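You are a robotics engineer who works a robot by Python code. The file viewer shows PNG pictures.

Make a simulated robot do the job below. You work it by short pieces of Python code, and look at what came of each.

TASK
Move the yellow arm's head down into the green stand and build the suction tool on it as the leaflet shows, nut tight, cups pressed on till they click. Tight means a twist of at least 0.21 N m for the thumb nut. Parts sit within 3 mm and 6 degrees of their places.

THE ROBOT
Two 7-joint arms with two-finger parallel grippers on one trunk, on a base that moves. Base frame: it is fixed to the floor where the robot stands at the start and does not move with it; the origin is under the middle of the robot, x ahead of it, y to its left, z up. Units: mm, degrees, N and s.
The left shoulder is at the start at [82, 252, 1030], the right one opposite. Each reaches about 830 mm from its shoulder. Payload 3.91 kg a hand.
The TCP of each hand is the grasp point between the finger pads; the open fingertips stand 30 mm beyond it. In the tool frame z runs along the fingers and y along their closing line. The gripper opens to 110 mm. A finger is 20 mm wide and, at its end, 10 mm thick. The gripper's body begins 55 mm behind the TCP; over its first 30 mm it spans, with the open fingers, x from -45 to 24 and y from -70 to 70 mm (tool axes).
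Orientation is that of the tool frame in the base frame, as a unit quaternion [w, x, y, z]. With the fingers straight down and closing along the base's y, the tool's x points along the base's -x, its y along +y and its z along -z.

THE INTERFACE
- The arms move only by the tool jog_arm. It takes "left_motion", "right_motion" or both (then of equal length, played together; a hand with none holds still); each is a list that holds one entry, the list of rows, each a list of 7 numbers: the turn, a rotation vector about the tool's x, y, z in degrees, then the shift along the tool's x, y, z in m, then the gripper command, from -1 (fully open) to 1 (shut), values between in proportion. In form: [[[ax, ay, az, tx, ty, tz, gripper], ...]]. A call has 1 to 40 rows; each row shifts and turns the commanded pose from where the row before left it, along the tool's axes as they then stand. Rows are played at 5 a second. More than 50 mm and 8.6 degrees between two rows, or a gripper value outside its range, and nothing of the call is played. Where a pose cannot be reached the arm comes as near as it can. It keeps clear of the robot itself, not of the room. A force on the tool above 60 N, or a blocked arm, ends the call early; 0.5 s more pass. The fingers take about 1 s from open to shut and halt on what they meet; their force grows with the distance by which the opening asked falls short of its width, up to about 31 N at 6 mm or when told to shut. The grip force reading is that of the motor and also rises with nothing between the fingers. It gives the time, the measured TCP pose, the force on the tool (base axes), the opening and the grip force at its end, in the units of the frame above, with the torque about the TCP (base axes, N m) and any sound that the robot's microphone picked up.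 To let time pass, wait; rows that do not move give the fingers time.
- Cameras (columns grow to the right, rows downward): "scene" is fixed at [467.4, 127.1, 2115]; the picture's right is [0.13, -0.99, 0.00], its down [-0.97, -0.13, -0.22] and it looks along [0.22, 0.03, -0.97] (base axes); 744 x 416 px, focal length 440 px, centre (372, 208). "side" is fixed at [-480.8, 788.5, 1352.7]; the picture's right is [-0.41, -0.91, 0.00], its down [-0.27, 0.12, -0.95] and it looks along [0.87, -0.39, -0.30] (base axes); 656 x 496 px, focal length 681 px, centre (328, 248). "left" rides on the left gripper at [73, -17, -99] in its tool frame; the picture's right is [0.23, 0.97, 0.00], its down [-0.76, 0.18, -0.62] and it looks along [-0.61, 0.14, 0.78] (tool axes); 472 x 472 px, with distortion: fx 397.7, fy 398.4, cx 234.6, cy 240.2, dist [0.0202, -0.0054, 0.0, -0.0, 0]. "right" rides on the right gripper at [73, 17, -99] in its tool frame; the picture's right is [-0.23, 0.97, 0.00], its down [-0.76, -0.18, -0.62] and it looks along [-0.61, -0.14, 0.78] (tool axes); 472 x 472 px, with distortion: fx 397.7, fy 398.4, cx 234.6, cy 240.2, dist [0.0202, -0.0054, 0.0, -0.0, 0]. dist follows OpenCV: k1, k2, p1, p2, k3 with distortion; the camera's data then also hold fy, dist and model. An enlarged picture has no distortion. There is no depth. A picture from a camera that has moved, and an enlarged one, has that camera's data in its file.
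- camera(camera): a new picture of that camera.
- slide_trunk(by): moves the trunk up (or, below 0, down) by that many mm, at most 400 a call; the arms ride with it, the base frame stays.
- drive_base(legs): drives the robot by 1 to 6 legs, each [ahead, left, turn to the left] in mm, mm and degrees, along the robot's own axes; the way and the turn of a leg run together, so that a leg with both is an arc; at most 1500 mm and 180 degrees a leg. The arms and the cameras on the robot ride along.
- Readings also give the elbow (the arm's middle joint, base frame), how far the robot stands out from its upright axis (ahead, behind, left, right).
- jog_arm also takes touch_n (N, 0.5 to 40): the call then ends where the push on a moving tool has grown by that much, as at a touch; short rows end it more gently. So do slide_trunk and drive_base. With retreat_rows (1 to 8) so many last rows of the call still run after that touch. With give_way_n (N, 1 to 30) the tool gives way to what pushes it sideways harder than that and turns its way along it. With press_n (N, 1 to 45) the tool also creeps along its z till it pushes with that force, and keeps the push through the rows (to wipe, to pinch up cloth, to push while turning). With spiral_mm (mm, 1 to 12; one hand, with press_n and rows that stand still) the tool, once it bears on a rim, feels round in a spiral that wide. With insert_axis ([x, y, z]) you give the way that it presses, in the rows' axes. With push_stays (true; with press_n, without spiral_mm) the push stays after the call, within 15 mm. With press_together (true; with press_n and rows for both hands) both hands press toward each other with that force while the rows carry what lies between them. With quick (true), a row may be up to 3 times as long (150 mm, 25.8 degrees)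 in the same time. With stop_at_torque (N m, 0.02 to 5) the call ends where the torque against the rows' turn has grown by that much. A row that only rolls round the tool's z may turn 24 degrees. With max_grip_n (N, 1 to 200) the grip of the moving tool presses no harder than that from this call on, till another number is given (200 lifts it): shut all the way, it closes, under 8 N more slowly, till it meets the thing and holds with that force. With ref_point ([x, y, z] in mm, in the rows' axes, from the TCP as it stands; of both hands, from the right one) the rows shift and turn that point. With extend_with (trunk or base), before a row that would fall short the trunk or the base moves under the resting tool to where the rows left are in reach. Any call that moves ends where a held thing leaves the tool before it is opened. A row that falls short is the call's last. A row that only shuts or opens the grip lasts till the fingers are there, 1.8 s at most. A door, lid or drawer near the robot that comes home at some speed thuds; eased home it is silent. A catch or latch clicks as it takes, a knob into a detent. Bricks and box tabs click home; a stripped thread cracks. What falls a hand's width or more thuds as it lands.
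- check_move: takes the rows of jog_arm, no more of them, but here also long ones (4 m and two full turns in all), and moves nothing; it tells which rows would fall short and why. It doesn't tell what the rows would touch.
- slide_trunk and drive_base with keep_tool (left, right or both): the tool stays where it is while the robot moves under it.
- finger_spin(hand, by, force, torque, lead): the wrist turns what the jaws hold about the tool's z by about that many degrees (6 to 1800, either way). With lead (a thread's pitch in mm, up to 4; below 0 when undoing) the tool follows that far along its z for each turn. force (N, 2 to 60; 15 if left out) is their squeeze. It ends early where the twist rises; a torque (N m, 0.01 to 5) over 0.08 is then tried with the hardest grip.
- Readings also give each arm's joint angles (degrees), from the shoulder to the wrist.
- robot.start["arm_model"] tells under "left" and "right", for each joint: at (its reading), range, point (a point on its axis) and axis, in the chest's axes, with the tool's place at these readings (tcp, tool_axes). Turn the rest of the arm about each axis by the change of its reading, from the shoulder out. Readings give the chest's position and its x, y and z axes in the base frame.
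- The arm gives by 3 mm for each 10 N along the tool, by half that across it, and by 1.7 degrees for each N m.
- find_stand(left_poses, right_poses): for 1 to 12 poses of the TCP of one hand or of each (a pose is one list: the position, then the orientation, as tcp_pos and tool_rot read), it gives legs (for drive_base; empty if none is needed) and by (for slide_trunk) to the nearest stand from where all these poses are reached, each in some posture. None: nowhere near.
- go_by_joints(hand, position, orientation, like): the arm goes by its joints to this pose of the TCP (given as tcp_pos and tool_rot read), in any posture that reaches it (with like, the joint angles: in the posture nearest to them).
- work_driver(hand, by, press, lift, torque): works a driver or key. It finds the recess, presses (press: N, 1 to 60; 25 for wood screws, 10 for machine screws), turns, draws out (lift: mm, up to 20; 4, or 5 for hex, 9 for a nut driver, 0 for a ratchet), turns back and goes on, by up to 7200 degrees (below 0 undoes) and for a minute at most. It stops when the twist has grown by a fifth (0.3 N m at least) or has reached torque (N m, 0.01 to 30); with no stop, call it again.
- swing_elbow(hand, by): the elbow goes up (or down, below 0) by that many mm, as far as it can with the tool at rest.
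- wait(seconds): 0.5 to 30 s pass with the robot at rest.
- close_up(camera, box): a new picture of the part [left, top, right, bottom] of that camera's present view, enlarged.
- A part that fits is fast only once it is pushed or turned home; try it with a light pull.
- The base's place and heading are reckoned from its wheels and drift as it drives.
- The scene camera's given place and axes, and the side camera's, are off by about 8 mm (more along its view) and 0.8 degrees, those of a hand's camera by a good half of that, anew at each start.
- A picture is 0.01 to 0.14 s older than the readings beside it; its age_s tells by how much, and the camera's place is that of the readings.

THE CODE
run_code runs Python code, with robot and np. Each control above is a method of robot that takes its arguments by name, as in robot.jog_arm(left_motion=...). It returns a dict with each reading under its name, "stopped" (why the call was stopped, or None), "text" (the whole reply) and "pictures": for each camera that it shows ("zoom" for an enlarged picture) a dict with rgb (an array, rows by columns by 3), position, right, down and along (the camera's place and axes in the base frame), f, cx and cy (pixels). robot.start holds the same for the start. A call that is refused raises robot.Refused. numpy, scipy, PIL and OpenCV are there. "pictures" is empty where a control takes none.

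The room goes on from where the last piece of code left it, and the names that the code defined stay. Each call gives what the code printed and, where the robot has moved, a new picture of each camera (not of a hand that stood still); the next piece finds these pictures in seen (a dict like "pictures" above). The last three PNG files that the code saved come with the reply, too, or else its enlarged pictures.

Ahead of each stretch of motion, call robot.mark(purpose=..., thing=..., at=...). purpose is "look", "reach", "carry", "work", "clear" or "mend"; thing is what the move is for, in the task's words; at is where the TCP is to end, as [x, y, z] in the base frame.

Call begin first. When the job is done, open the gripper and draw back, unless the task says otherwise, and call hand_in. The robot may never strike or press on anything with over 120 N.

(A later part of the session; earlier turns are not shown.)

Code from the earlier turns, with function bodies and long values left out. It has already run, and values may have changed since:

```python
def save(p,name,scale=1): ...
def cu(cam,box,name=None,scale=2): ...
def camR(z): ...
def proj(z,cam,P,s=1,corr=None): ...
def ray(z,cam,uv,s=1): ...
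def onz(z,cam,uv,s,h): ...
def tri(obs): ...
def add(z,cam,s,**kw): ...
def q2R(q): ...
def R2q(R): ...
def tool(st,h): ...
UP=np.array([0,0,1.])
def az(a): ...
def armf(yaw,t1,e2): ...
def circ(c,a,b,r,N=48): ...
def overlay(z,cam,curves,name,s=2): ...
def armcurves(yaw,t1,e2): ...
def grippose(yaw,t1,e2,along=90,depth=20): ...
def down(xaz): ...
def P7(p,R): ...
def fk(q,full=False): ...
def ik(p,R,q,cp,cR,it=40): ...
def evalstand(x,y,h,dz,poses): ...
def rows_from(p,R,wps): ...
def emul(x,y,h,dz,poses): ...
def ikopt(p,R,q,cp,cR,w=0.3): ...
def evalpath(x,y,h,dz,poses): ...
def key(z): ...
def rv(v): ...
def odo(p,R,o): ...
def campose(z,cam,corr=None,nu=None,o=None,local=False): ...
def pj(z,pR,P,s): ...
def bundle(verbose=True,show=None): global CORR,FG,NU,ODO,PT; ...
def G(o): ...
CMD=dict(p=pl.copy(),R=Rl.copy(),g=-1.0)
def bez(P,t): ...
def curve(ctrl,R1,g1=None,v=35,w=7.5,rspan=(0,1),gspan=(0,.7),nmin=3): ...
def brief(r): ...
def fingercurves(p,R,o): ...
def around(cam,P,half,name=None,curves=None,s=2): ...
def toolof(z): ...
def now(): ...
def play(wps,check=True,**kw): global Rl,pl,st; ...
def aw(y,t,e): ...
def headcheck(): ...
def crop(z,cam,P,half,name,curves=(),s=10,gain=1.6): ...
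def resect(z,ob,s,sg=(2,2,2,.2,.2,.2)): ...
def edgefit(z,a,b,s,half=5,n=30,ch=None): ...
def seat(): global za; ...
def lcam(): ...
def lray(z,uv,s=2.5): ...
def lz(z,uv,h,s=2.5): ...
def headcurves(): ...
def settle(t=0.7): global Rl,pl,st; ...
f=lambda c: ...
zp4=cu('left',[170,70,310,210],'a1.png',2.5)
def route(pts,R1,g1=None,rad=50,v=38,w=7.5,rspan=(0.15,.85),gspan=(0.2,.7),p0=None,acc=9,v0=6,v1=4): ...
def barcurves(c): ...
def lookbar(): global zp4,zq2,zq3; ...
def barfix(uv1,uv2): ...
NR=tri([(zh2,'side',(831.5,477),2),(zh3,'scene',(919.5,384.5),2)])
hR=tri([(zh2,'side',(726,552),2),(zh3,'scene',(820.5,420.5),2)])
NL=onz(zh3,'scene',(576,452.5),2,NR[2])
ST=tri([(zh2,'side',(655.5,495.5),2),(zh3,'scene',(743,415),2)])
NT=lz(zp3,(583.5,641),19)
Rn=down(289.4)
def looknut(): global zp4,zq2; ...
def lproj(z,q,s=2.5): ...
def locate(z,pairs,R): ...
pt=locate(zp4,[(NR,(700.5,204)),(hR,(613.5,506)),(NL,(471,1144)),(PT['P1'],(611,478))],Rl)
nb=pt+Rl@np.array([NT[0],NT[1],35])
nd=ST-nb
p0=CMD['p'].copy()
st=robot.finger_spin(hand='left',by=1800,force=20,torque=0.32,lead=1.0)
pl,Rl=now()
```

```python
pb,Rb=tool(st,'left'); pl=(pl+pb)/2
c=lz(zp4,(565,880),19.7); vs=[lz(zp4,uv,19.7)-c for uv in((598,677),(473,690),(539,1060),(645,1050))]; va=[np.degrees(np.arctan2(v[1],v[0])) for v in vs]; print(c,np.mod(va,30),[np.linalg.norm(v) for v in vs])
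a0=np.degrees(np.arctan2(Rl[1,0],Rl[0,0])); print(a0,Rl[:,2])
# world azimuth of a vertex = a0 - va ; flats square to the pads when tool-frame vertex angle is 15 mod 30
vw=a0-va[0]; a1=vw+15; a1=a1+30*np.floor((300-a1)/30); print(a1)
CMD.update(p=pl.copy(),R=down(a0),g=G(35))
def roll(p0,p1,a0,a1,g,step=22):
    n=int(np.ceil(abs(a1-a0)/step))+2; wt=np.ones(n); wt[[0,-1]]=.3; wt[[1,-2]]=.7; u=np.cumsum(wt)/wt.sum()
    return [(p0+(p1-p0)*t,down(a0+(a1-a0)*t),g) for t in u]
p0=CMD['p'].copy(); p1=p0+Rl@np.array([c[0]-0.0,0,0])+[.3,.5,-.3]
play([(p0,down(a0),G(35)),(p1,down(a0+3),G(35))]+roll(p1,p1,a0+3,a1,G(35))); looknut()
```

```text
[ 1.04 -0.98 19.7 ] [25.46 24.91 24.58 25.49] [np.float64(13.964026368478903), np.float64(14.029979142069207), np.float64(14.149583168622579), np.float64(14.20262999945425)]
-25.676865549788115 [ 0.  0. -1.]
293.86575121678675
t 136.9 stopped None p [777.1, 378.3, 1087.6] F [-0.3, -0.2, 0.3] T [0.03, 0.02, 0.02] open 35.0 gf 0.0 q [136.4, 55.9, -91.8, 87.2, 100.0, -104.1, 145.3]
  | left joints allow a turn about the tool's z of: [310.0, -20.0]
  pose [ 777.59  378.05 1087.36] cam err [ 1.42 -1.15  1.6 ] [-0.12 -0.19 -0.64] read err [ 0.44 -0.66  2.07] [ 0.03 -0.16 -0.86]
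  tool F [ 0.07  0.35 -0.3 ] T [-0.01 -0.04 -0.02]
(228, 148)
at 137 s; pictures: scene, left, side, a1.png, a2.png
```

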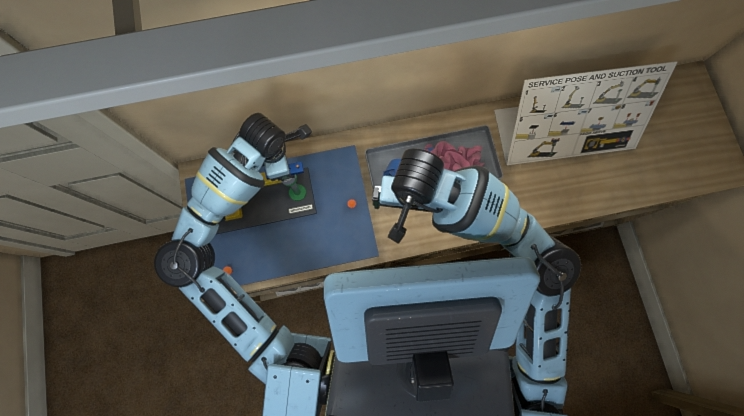

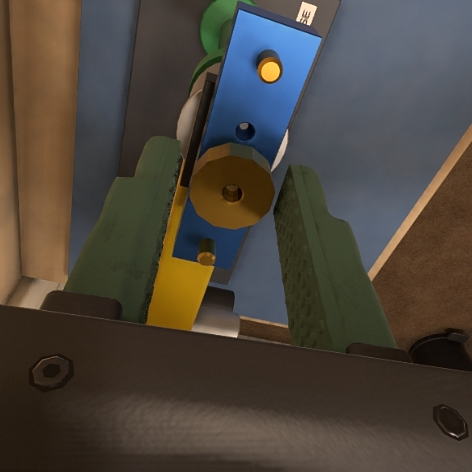

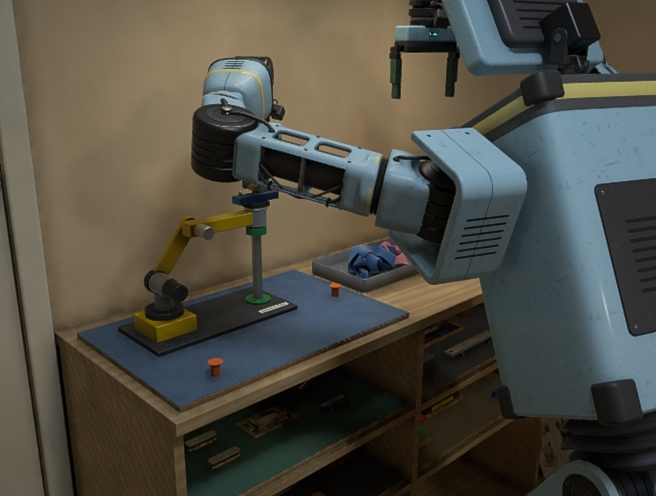

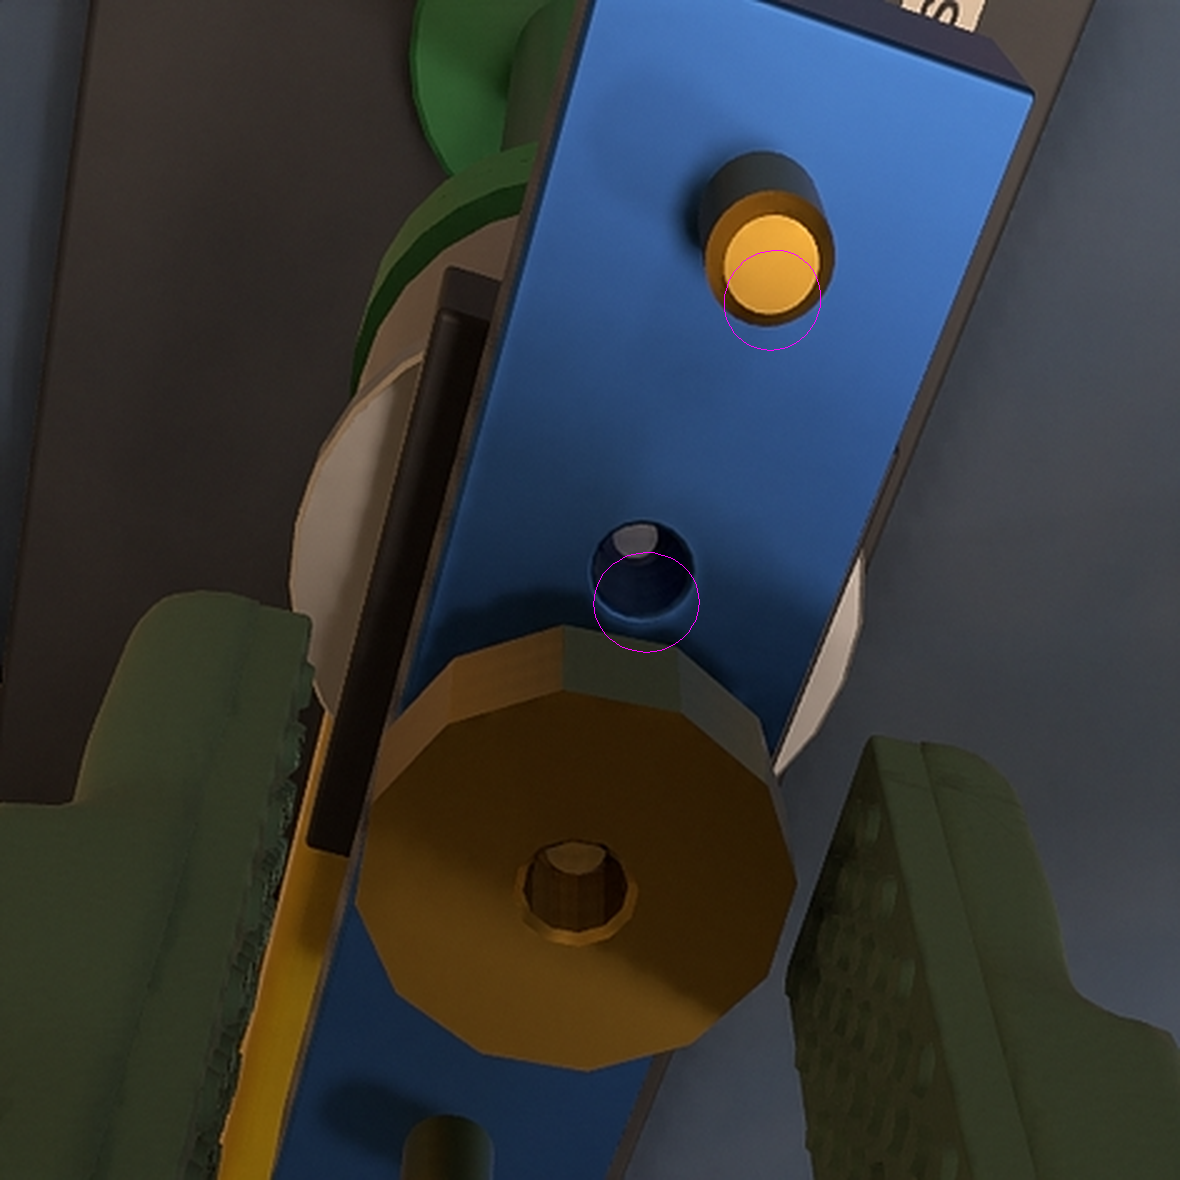

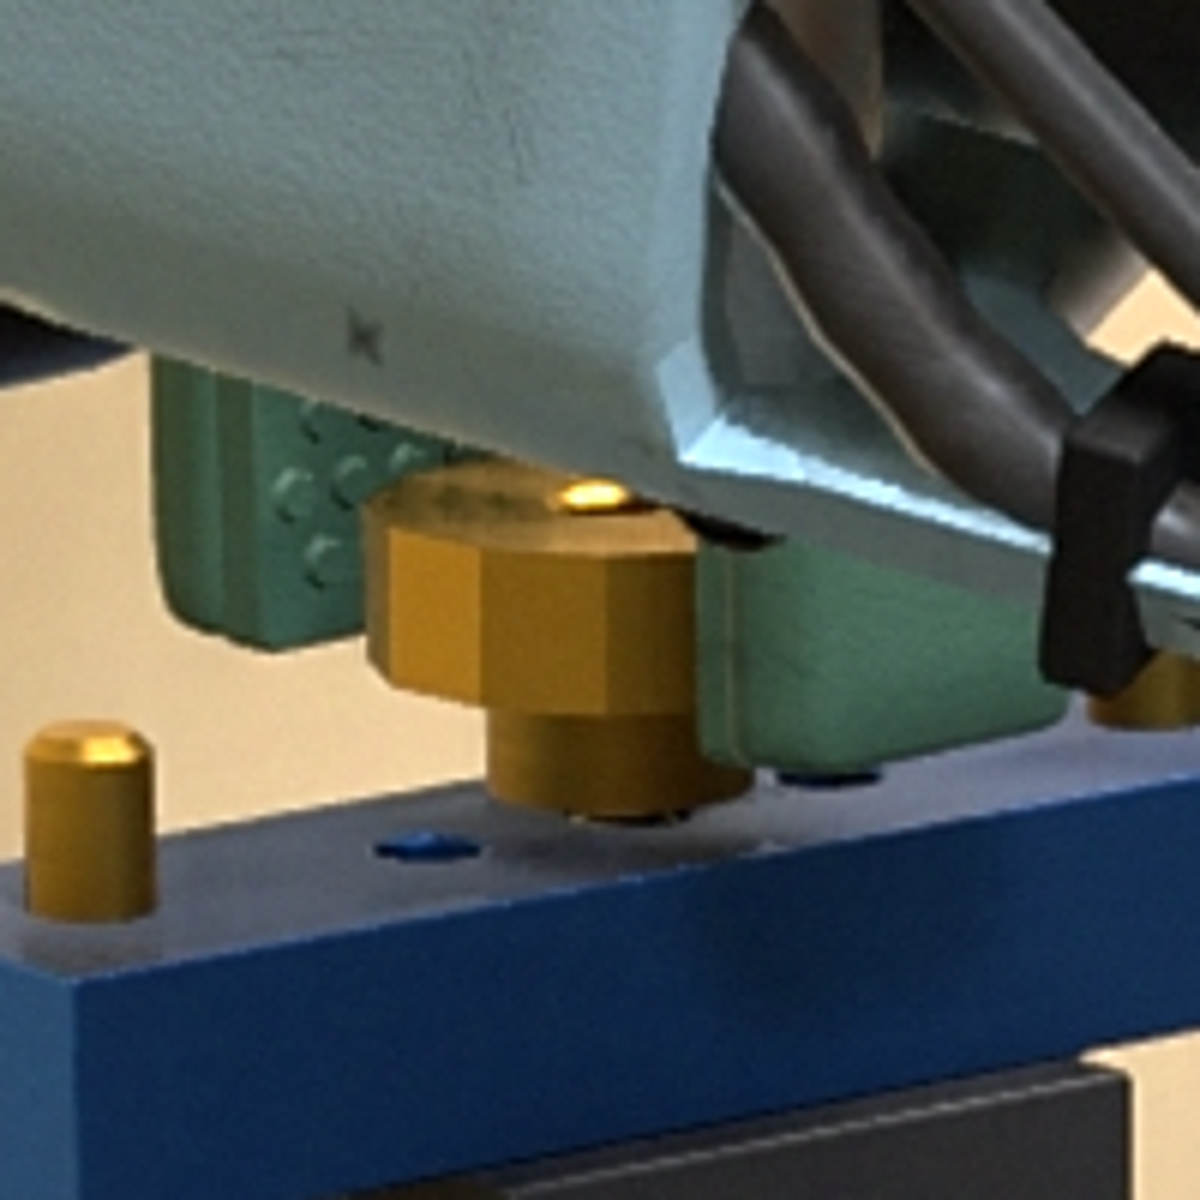

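```python
c=lz(zp4,(576.5,893),20.3); print(c)
p1=CMD['p']+Rl@np.array([c[0],c[1]+1,0])-0.8*UP
def stroke(p,a0,a1,tq=0.15,step=20):
    play([(p,down(a0),1.0)])
    return play(roll(p,p-UP*(a0-a1)/360*1.05,a0,a1,1.0,step),stop_at_torque=tq)
r=stroke(p1,a1,a1-300)
if not r['stopped']:
    p=CMD['p'].copy(); play([(p,down(a1-300),G(35))]+roll(p,p,a1-300,a1,G(35)))
looknut()
```

```text
[-0.1   0.01 20.3 ]
t 137.5 stopped None p [777.0, 378.1, 1087.3] F [0.2, -0.2, 3.3] T [-0.01, 0.07, 0.06] open 26.1 gf 31.4 q [136.3, 55.9, -91.8, 87.2, 100.0, -104.1, 145.3]
  | left joints allow a turn about the tool's z of: [310.0, -20.0]
  pose [ 777.49  377.87 1087.09] cam err [ 2.29 -1.01  2.16] [-0.15 -0.21 -0.61] read err [ 1.31 -0.55  2.58] [ 0.03 -0.16 -0.77]
  tool F [ 0.27 -0.11 -3.3 ] T [-0.07 -0.02 -0.06]
t 141.3 stopped None p [776.9, 377.5, 1085.2] F [1.3, 0.6, 4.3] T [-0.02, 0.04, 0.07] open 26.1 gf 31.4 q [129.3, 56.1, -81.9, 87.7, 96.1, -107.6, -154.1]
  | left joints allow a turn about the tool's z of: [10.0, -320.0]
  pose [ 777.09  377.71 1085.45] cam err [ 1.6  -0.73  1.86] [-0.22 -0.4  -0.84] read err [ 1.21 -1.15  1.35] [-0.14 -0.45 -0.98]
  tool F [ 1.25 -0.75 -4.29] T [-0.02 -0.04 -0.07]
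t 145.3 stopped None p [775.6, 377.8, 1084.8] F [-0.4, -0.1, 0.6] T [-0.02, 0.0, 0.03] open 35.2 gf 0.1 q [135.4, 56.2, -90.9, 87.8, 99.4, -104.3, 145.7]
  | left joints allow a turn about the tool's z of: [310.0, -20.0]
  pose [ 775.96  377.63 1084.76] cam err [ 0.64 -1.2   0.87] [ 0.06 -0.19 -0.69] read err [-0.09 -0.85  0.95] [ 0.1  -0.06 -0.86]
  tool F [-0.07  0.41 -0.6 ] T [-0.01  0.02 -0.03]
(228, 148)
at 145 s; pictures: scene, side, a1.png, a2.png
```

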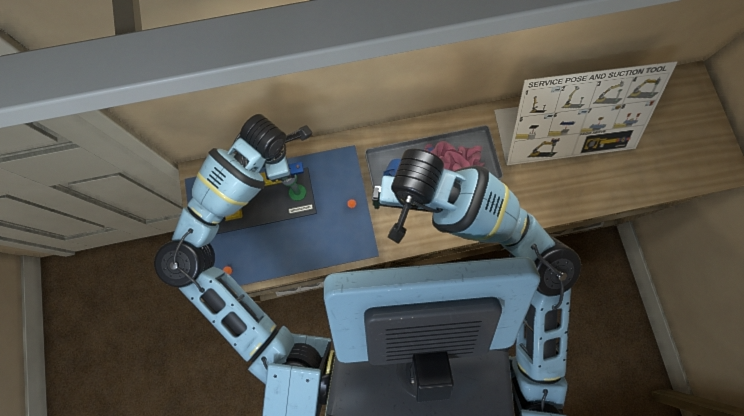

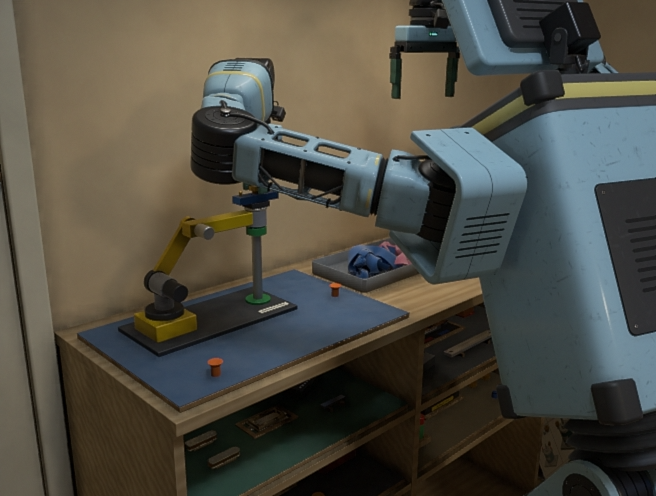

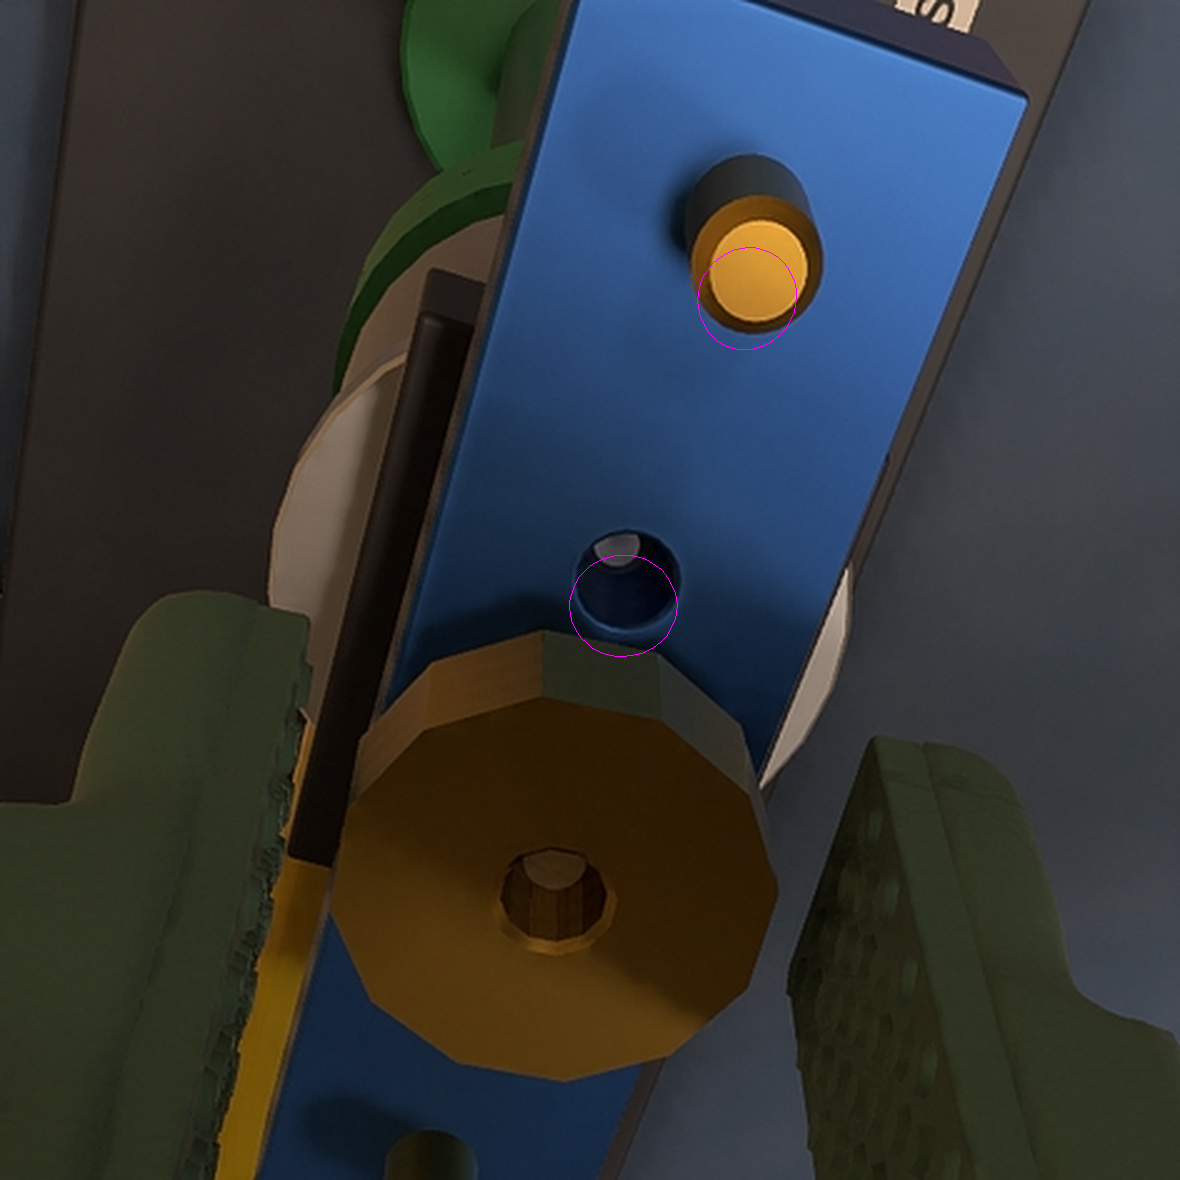

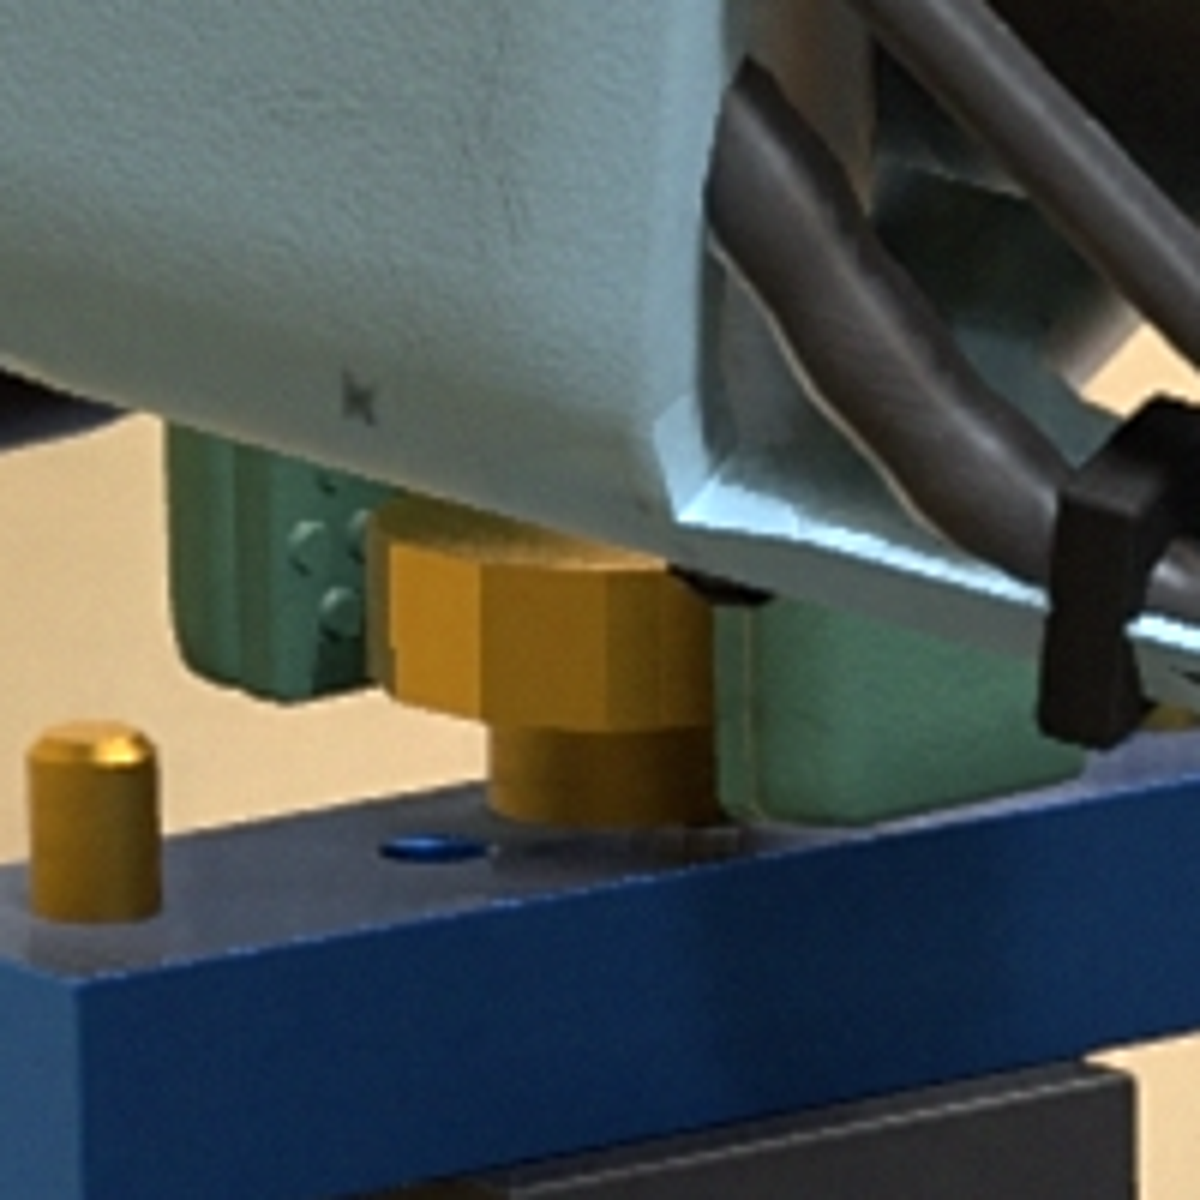

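```python
p1=CMD['p']+[.5,.1,.3]
r=stroke(p1,a1,a1-270,tq=0.14,step=14)
if not r['stopped']:
    p=CMD['p'].copy(); play([(p,down(a1-270),G(35))]+roll(p,p,a1-270,a1-60,G(35)))
looknut(); print(np.degrees(np.arctan2(Rl[1,0],Rl[0,0])))
```

```text
t 145.9 stopped None p [776.6, 378.5, 1083.9] F [-1.2, -0.5, 0.2] T [0.01, -0.04, 0.01] open 26.1 gf 31.4 q [135.4, 56.1, -90.9, 87.6, 99.4, -104.3, 145.5]
  | left joints allow a turn about the tool's z of: [310.0, -20.0]
  pose [ 776.09  378.21 1084.31] cam err [-0.6  -0.83  0.57] [ 0.14 -0.17 -0.59] read err [ 0.41 -0.25 -0.25] [ 0.1  -0.06 -0.86]
  tool F [-0.01  1.3  -0.2 ] T [ 0.04  0.01 -0.01]
t 151.3 stopped None p [777.0, 378.8, 1083.6] F [-0.6, -1.0, -2.3] T [-0.04, -0.09, -0.02] open 26.1 gf 30.9 q [129.3, 56.0, -82.1, 87.6, 96.1, -107.7, -124.2]
  | left joints allow a turn about the tool's z of: [40.0, -290.0]
  pose [ 777.2   378.24 1083.6 ] cam err [ 1.22 -1.06  0.23] [-0.18 -0.23 -0.88] read err [0.81 0.05 0.24] [-0.06 -0.25 -0.91]
  tool F [-0.95  0.68  2.3 ] T [-0.07  0.07  0.02]
t 155.2 stopped None p [776.0, 377.8, 1084.8] F [0.8, -1.1, 0.9] T [0.0, -0.01, -0.03] open 35.4 gf 0.0 q [133.9, 56.1, -88.7, 87.4, 98.6, -105.1, 85.6]
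  | left joints allow a turn about the tool's z of: [250.0, -80.0]
  pose [ 776.38  377.72 1085.23] cam err [ 0.57 -1.11  2.31] [-0.06 -0.27 -0.69] read err [-0.19 -0.95  1.44] [ 0.   -0.26 -0.63]
  tool F [ 0.4 -1.3 -0.9] T [ 0.01 -0.01  0.03]
(228, 148)
-126.79405850932994
at 155 s; pictures: scene, left, side, a1.png, a2.png
```

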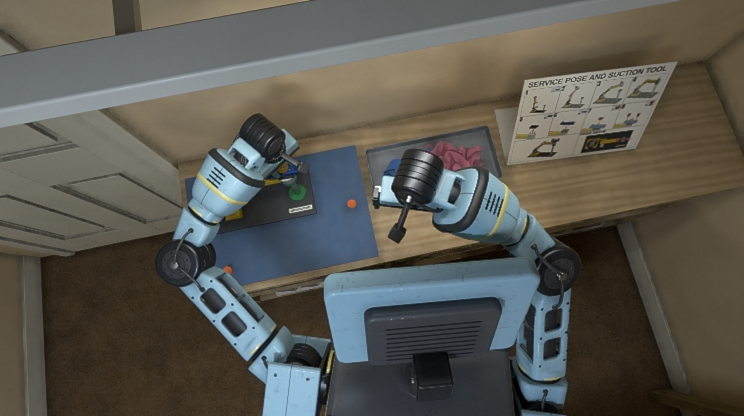

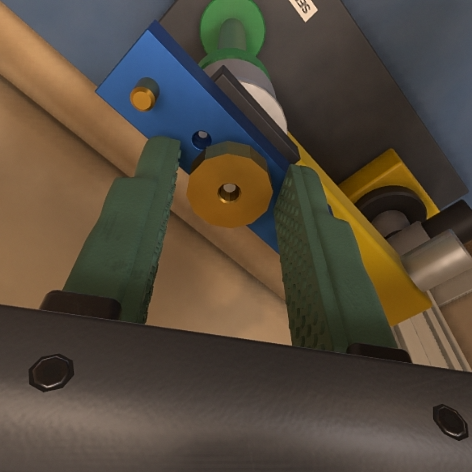

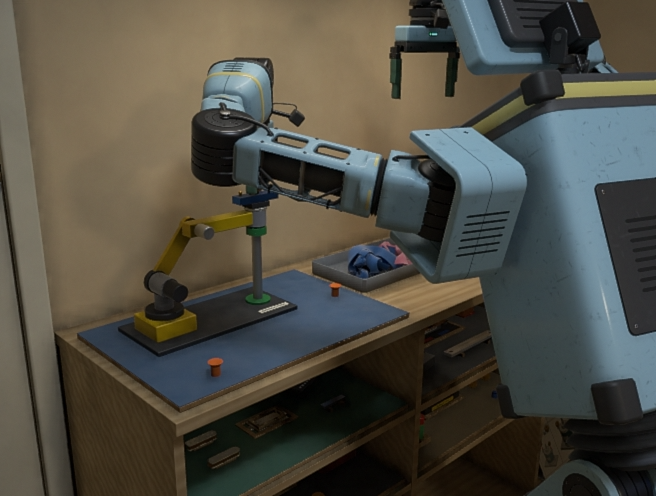

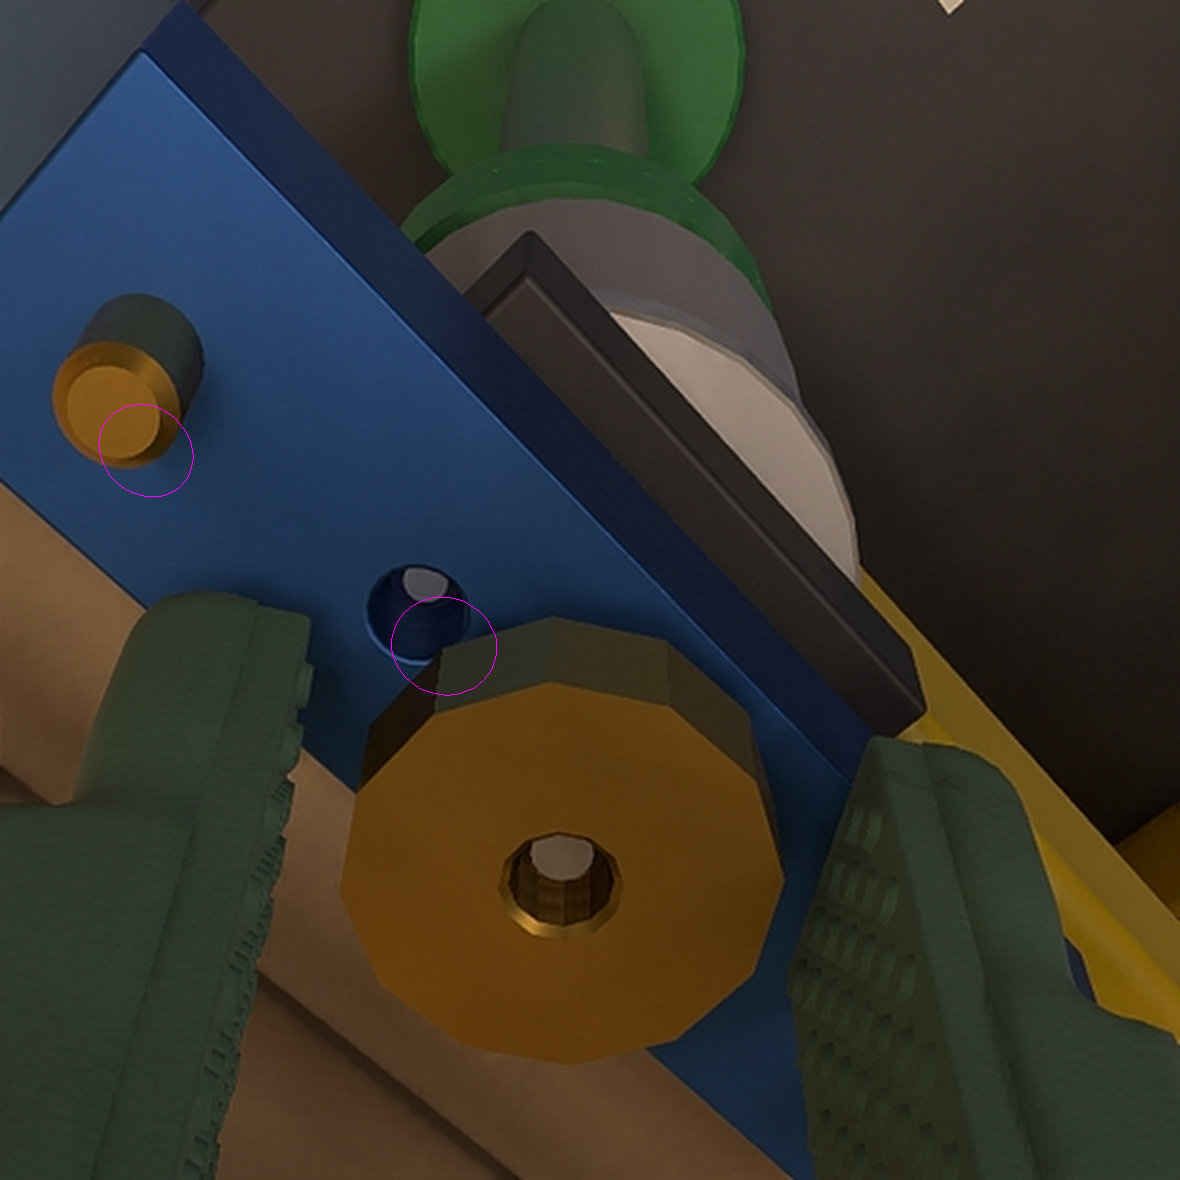

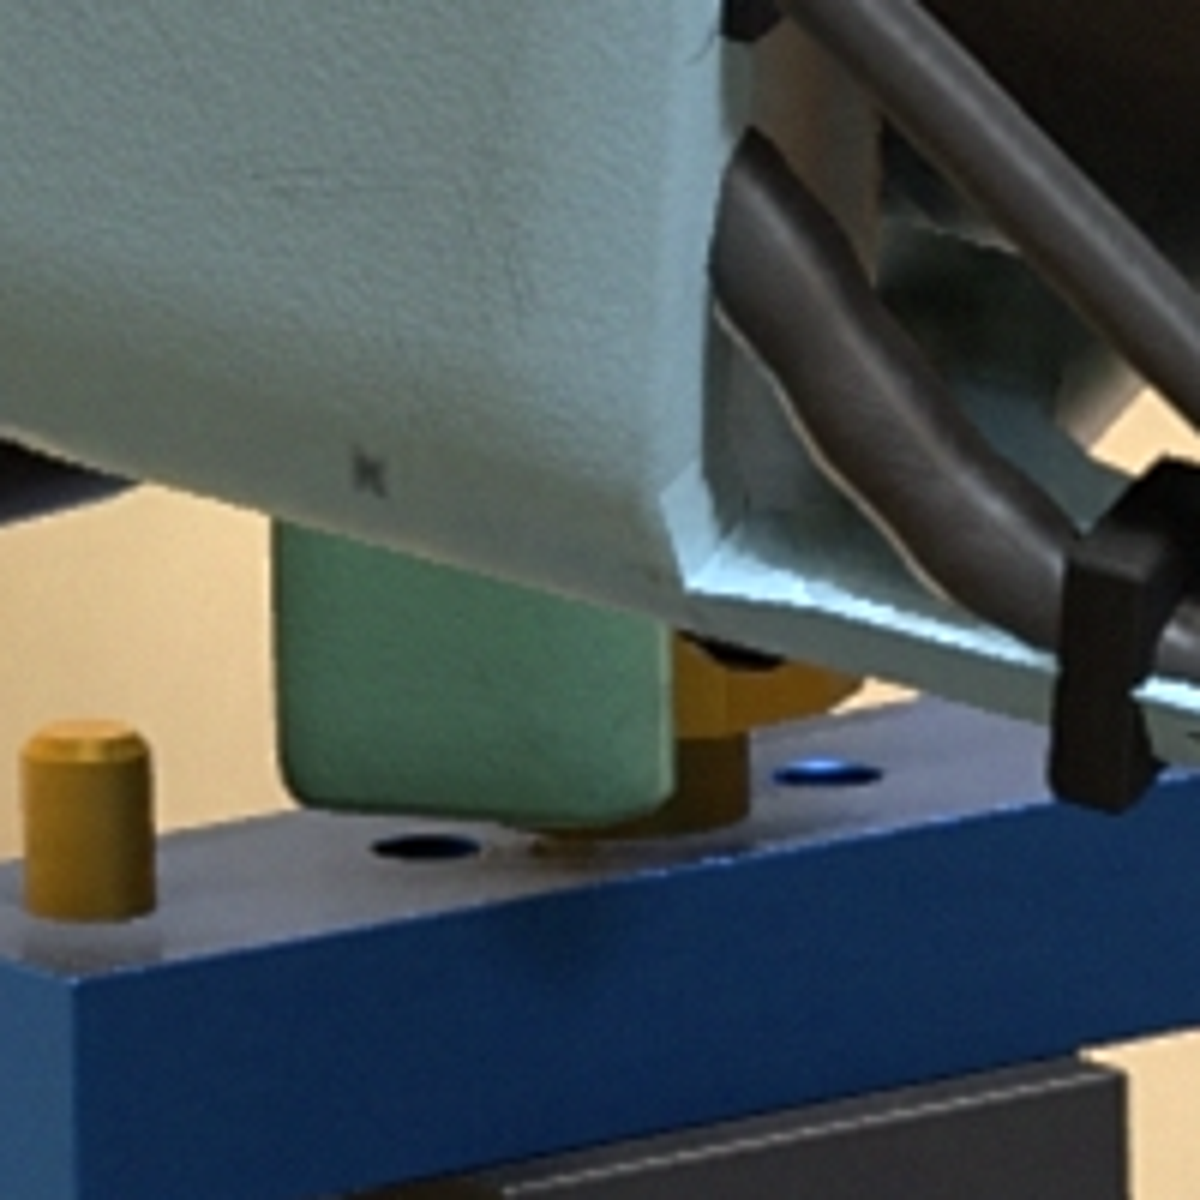

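```python
p1=CMD['p']+[-.2,-.3,.1]
r=stroke(p1,a1-60,a1-210,tq=0.28,step=5)
looknut(); print(np.degrees(np.arctan2(Rl[1,0],Rl[0,0]))%360)
```

```text
t 155.8 stopped None p [775.8, 377.6, 1084.7] F [1.4, 2.1, 0.1] T [0.06, -0.02, -0.04] open 26.3 gf 31.5 q [133.9, 56.2, -88.7, 87.6, 98.6, -105.1, 85.8]
  | left joints allow a turn about the tool's z of: [250.0, -80.0]
  pose [ 776.19  377.53 1085.14] cam err [ 0.6  -1.    2.13] [-0.06 -0.3  -0.67] read err [-0.19 -0.85  1.24] [ 0.   -0.26 -0.63]
  tool F [-2.52  0.14 -0.09] T [-0.02 -0.06  0.04]
t 160.8 stopped stopped in row 19 (left hand): the torque grew by the amount asked; the commanded pose is now the measured one p [776.5, 378.7, 1085.1] F [-0.1, 1.2, 0.6] T [0.01, 0.0, -0.25] open 26.3 gf 31.5 q [133.0, 56.0, -87.4, 87.6, 98.1, -105.8, 1.7]
  | left joints allow a turn about the tool's z of: [170.0, -170.0]
  | stopped in row 19 (left hand): the torque grew by the amount asked; the commanded pose is now the measured one
  pose [ 776.42  378.36 1084.98] cam err [ 0.36 -0.42  1.84] [ 0.14 -0.25 65.04] read err [0.51 0.25 2.08] [-0.01 -0.17 65.03]
  tool F [ 0.71  0.98 -0.6 ] T [-0.01  0.    0.25]
(228, 148)
148.89996400043862
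at 161 s; pictures: scene, left, side, a1.png, a2.png
```

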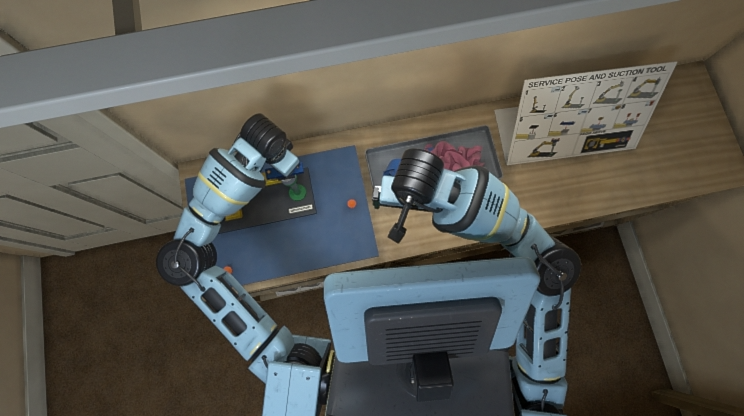

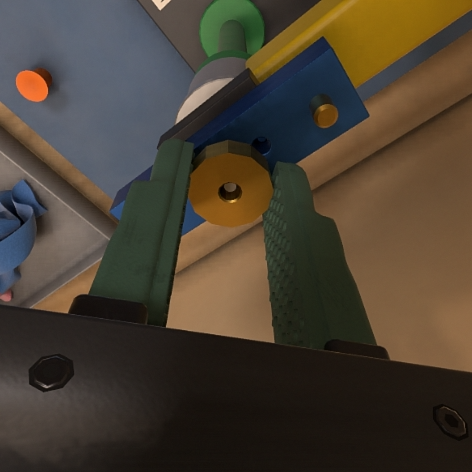

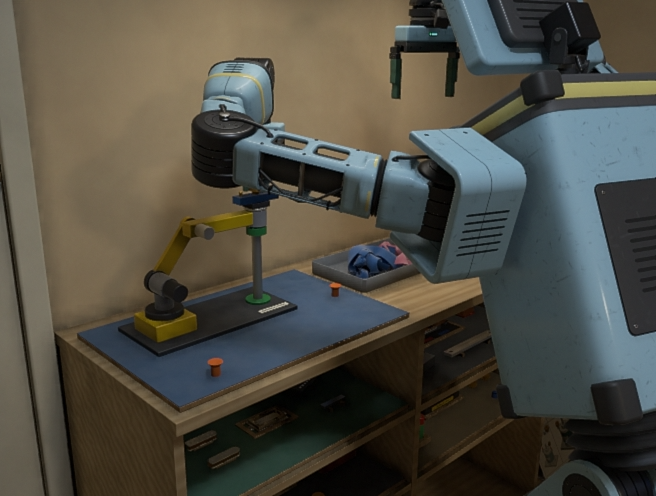

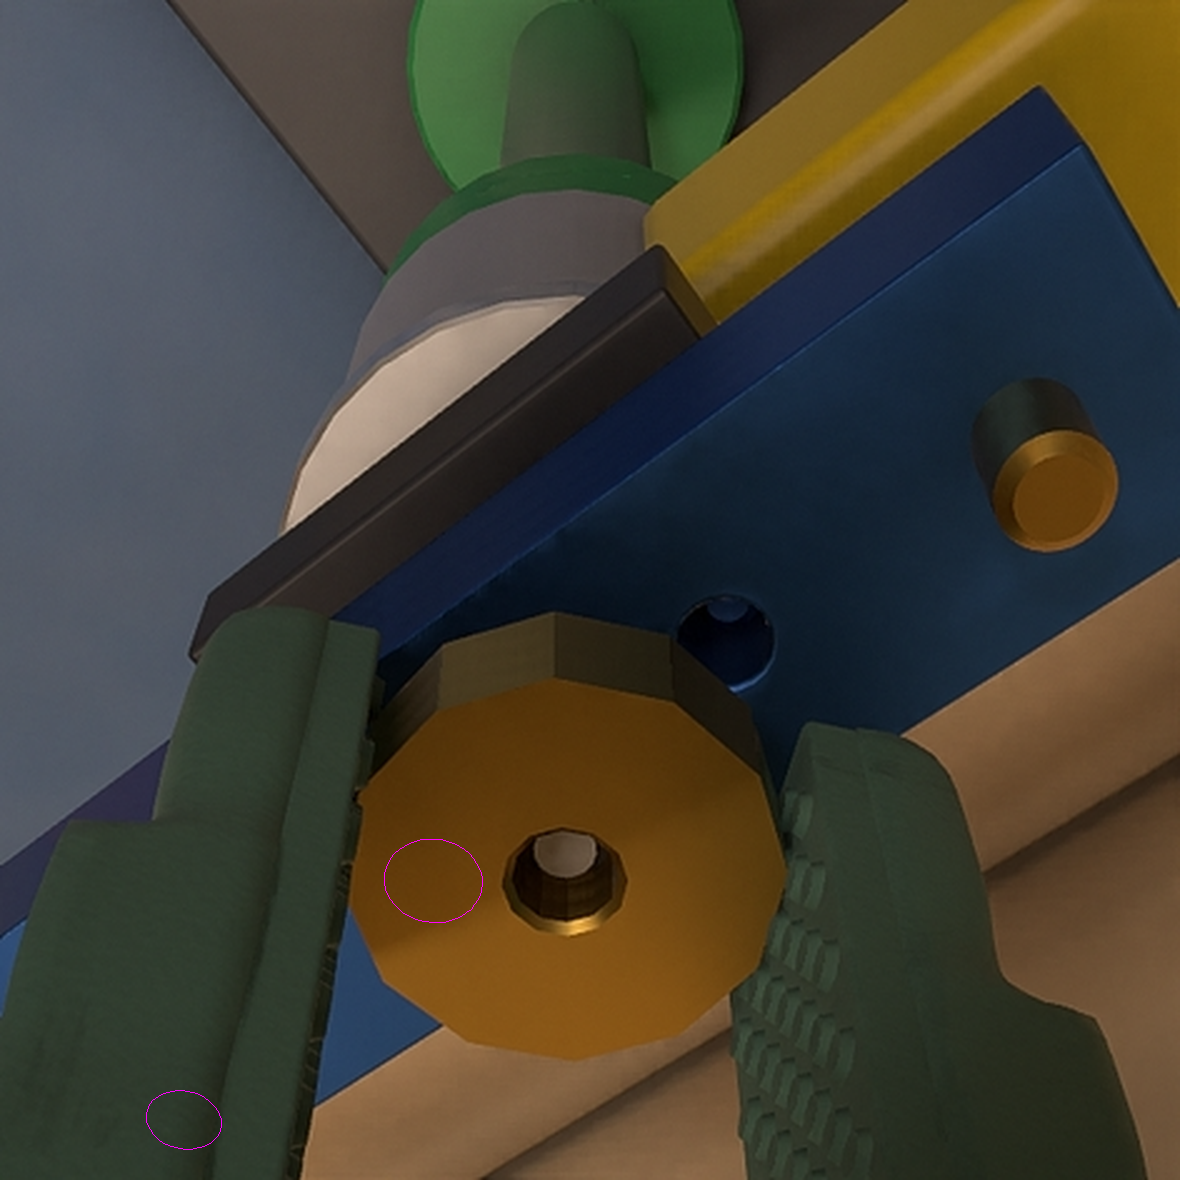

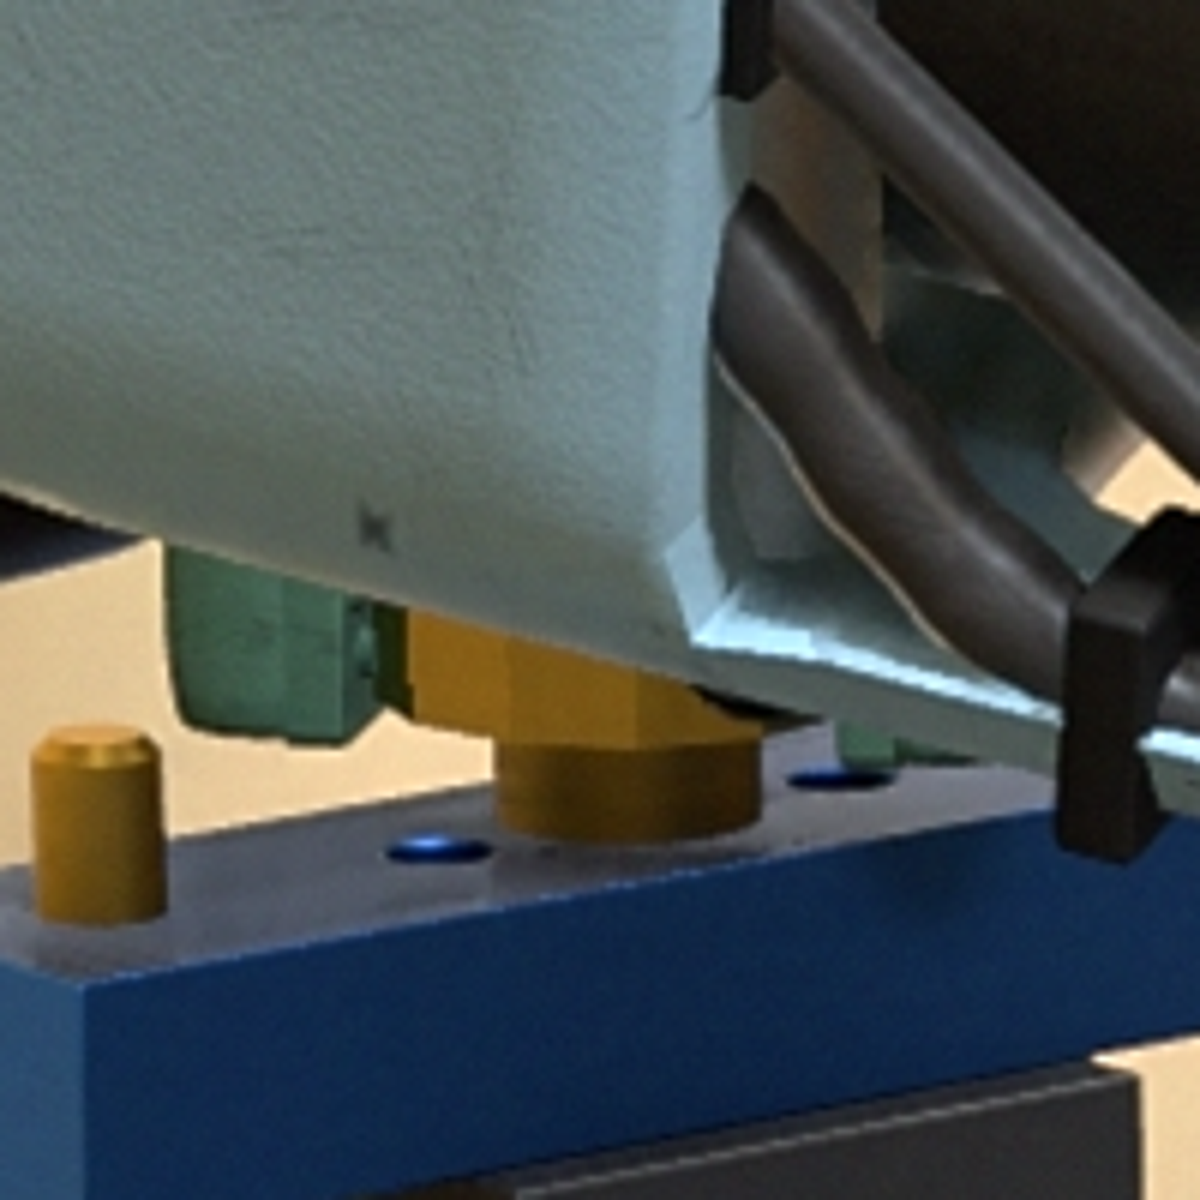

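```python
ac=148.9; p0=CMD['p'].copy()
for i in range(4):
    d=3 if i==0 else 2.5
    r=play([(p0,down(ac-d/2),1.),(p0,down(ac-d),1.)]); ac-=d
    print('   az',np.degrees(np.arctan2(Rl[1,0],Rl[0,0])))
    if r['left_ft_torque'][2]>0.31: break
looknut()
```

```text
t 161.5 stopped None p [776.5, 378.7, 1085.1] F [0.6, -1.4, 0.7] T [0.0, -0.01, 0.32] open 26.3 gf 31.0 q [132.8, 56.0, -87.1, 87.5, 98.0, -105.9, 0.1]
  | left joints allow a turn about the tool's z of: [170.0, -170.0]
  pose [ 776.63  378.62 1085.03] cam err [ 0.33  0.18 -0.01] [ 0.17 -0.12  1.42] read err [0.08 0.34 0.12] [ 0.19 -0.18  1.47]
  tool F [-1.26 -0.85 -0.7 ] T [-0.01 -0.01 -0.32]
   az 147.34545671986317
(228, 148)
at 161 s; pictures: scene, side, a1.png, a2.png
```

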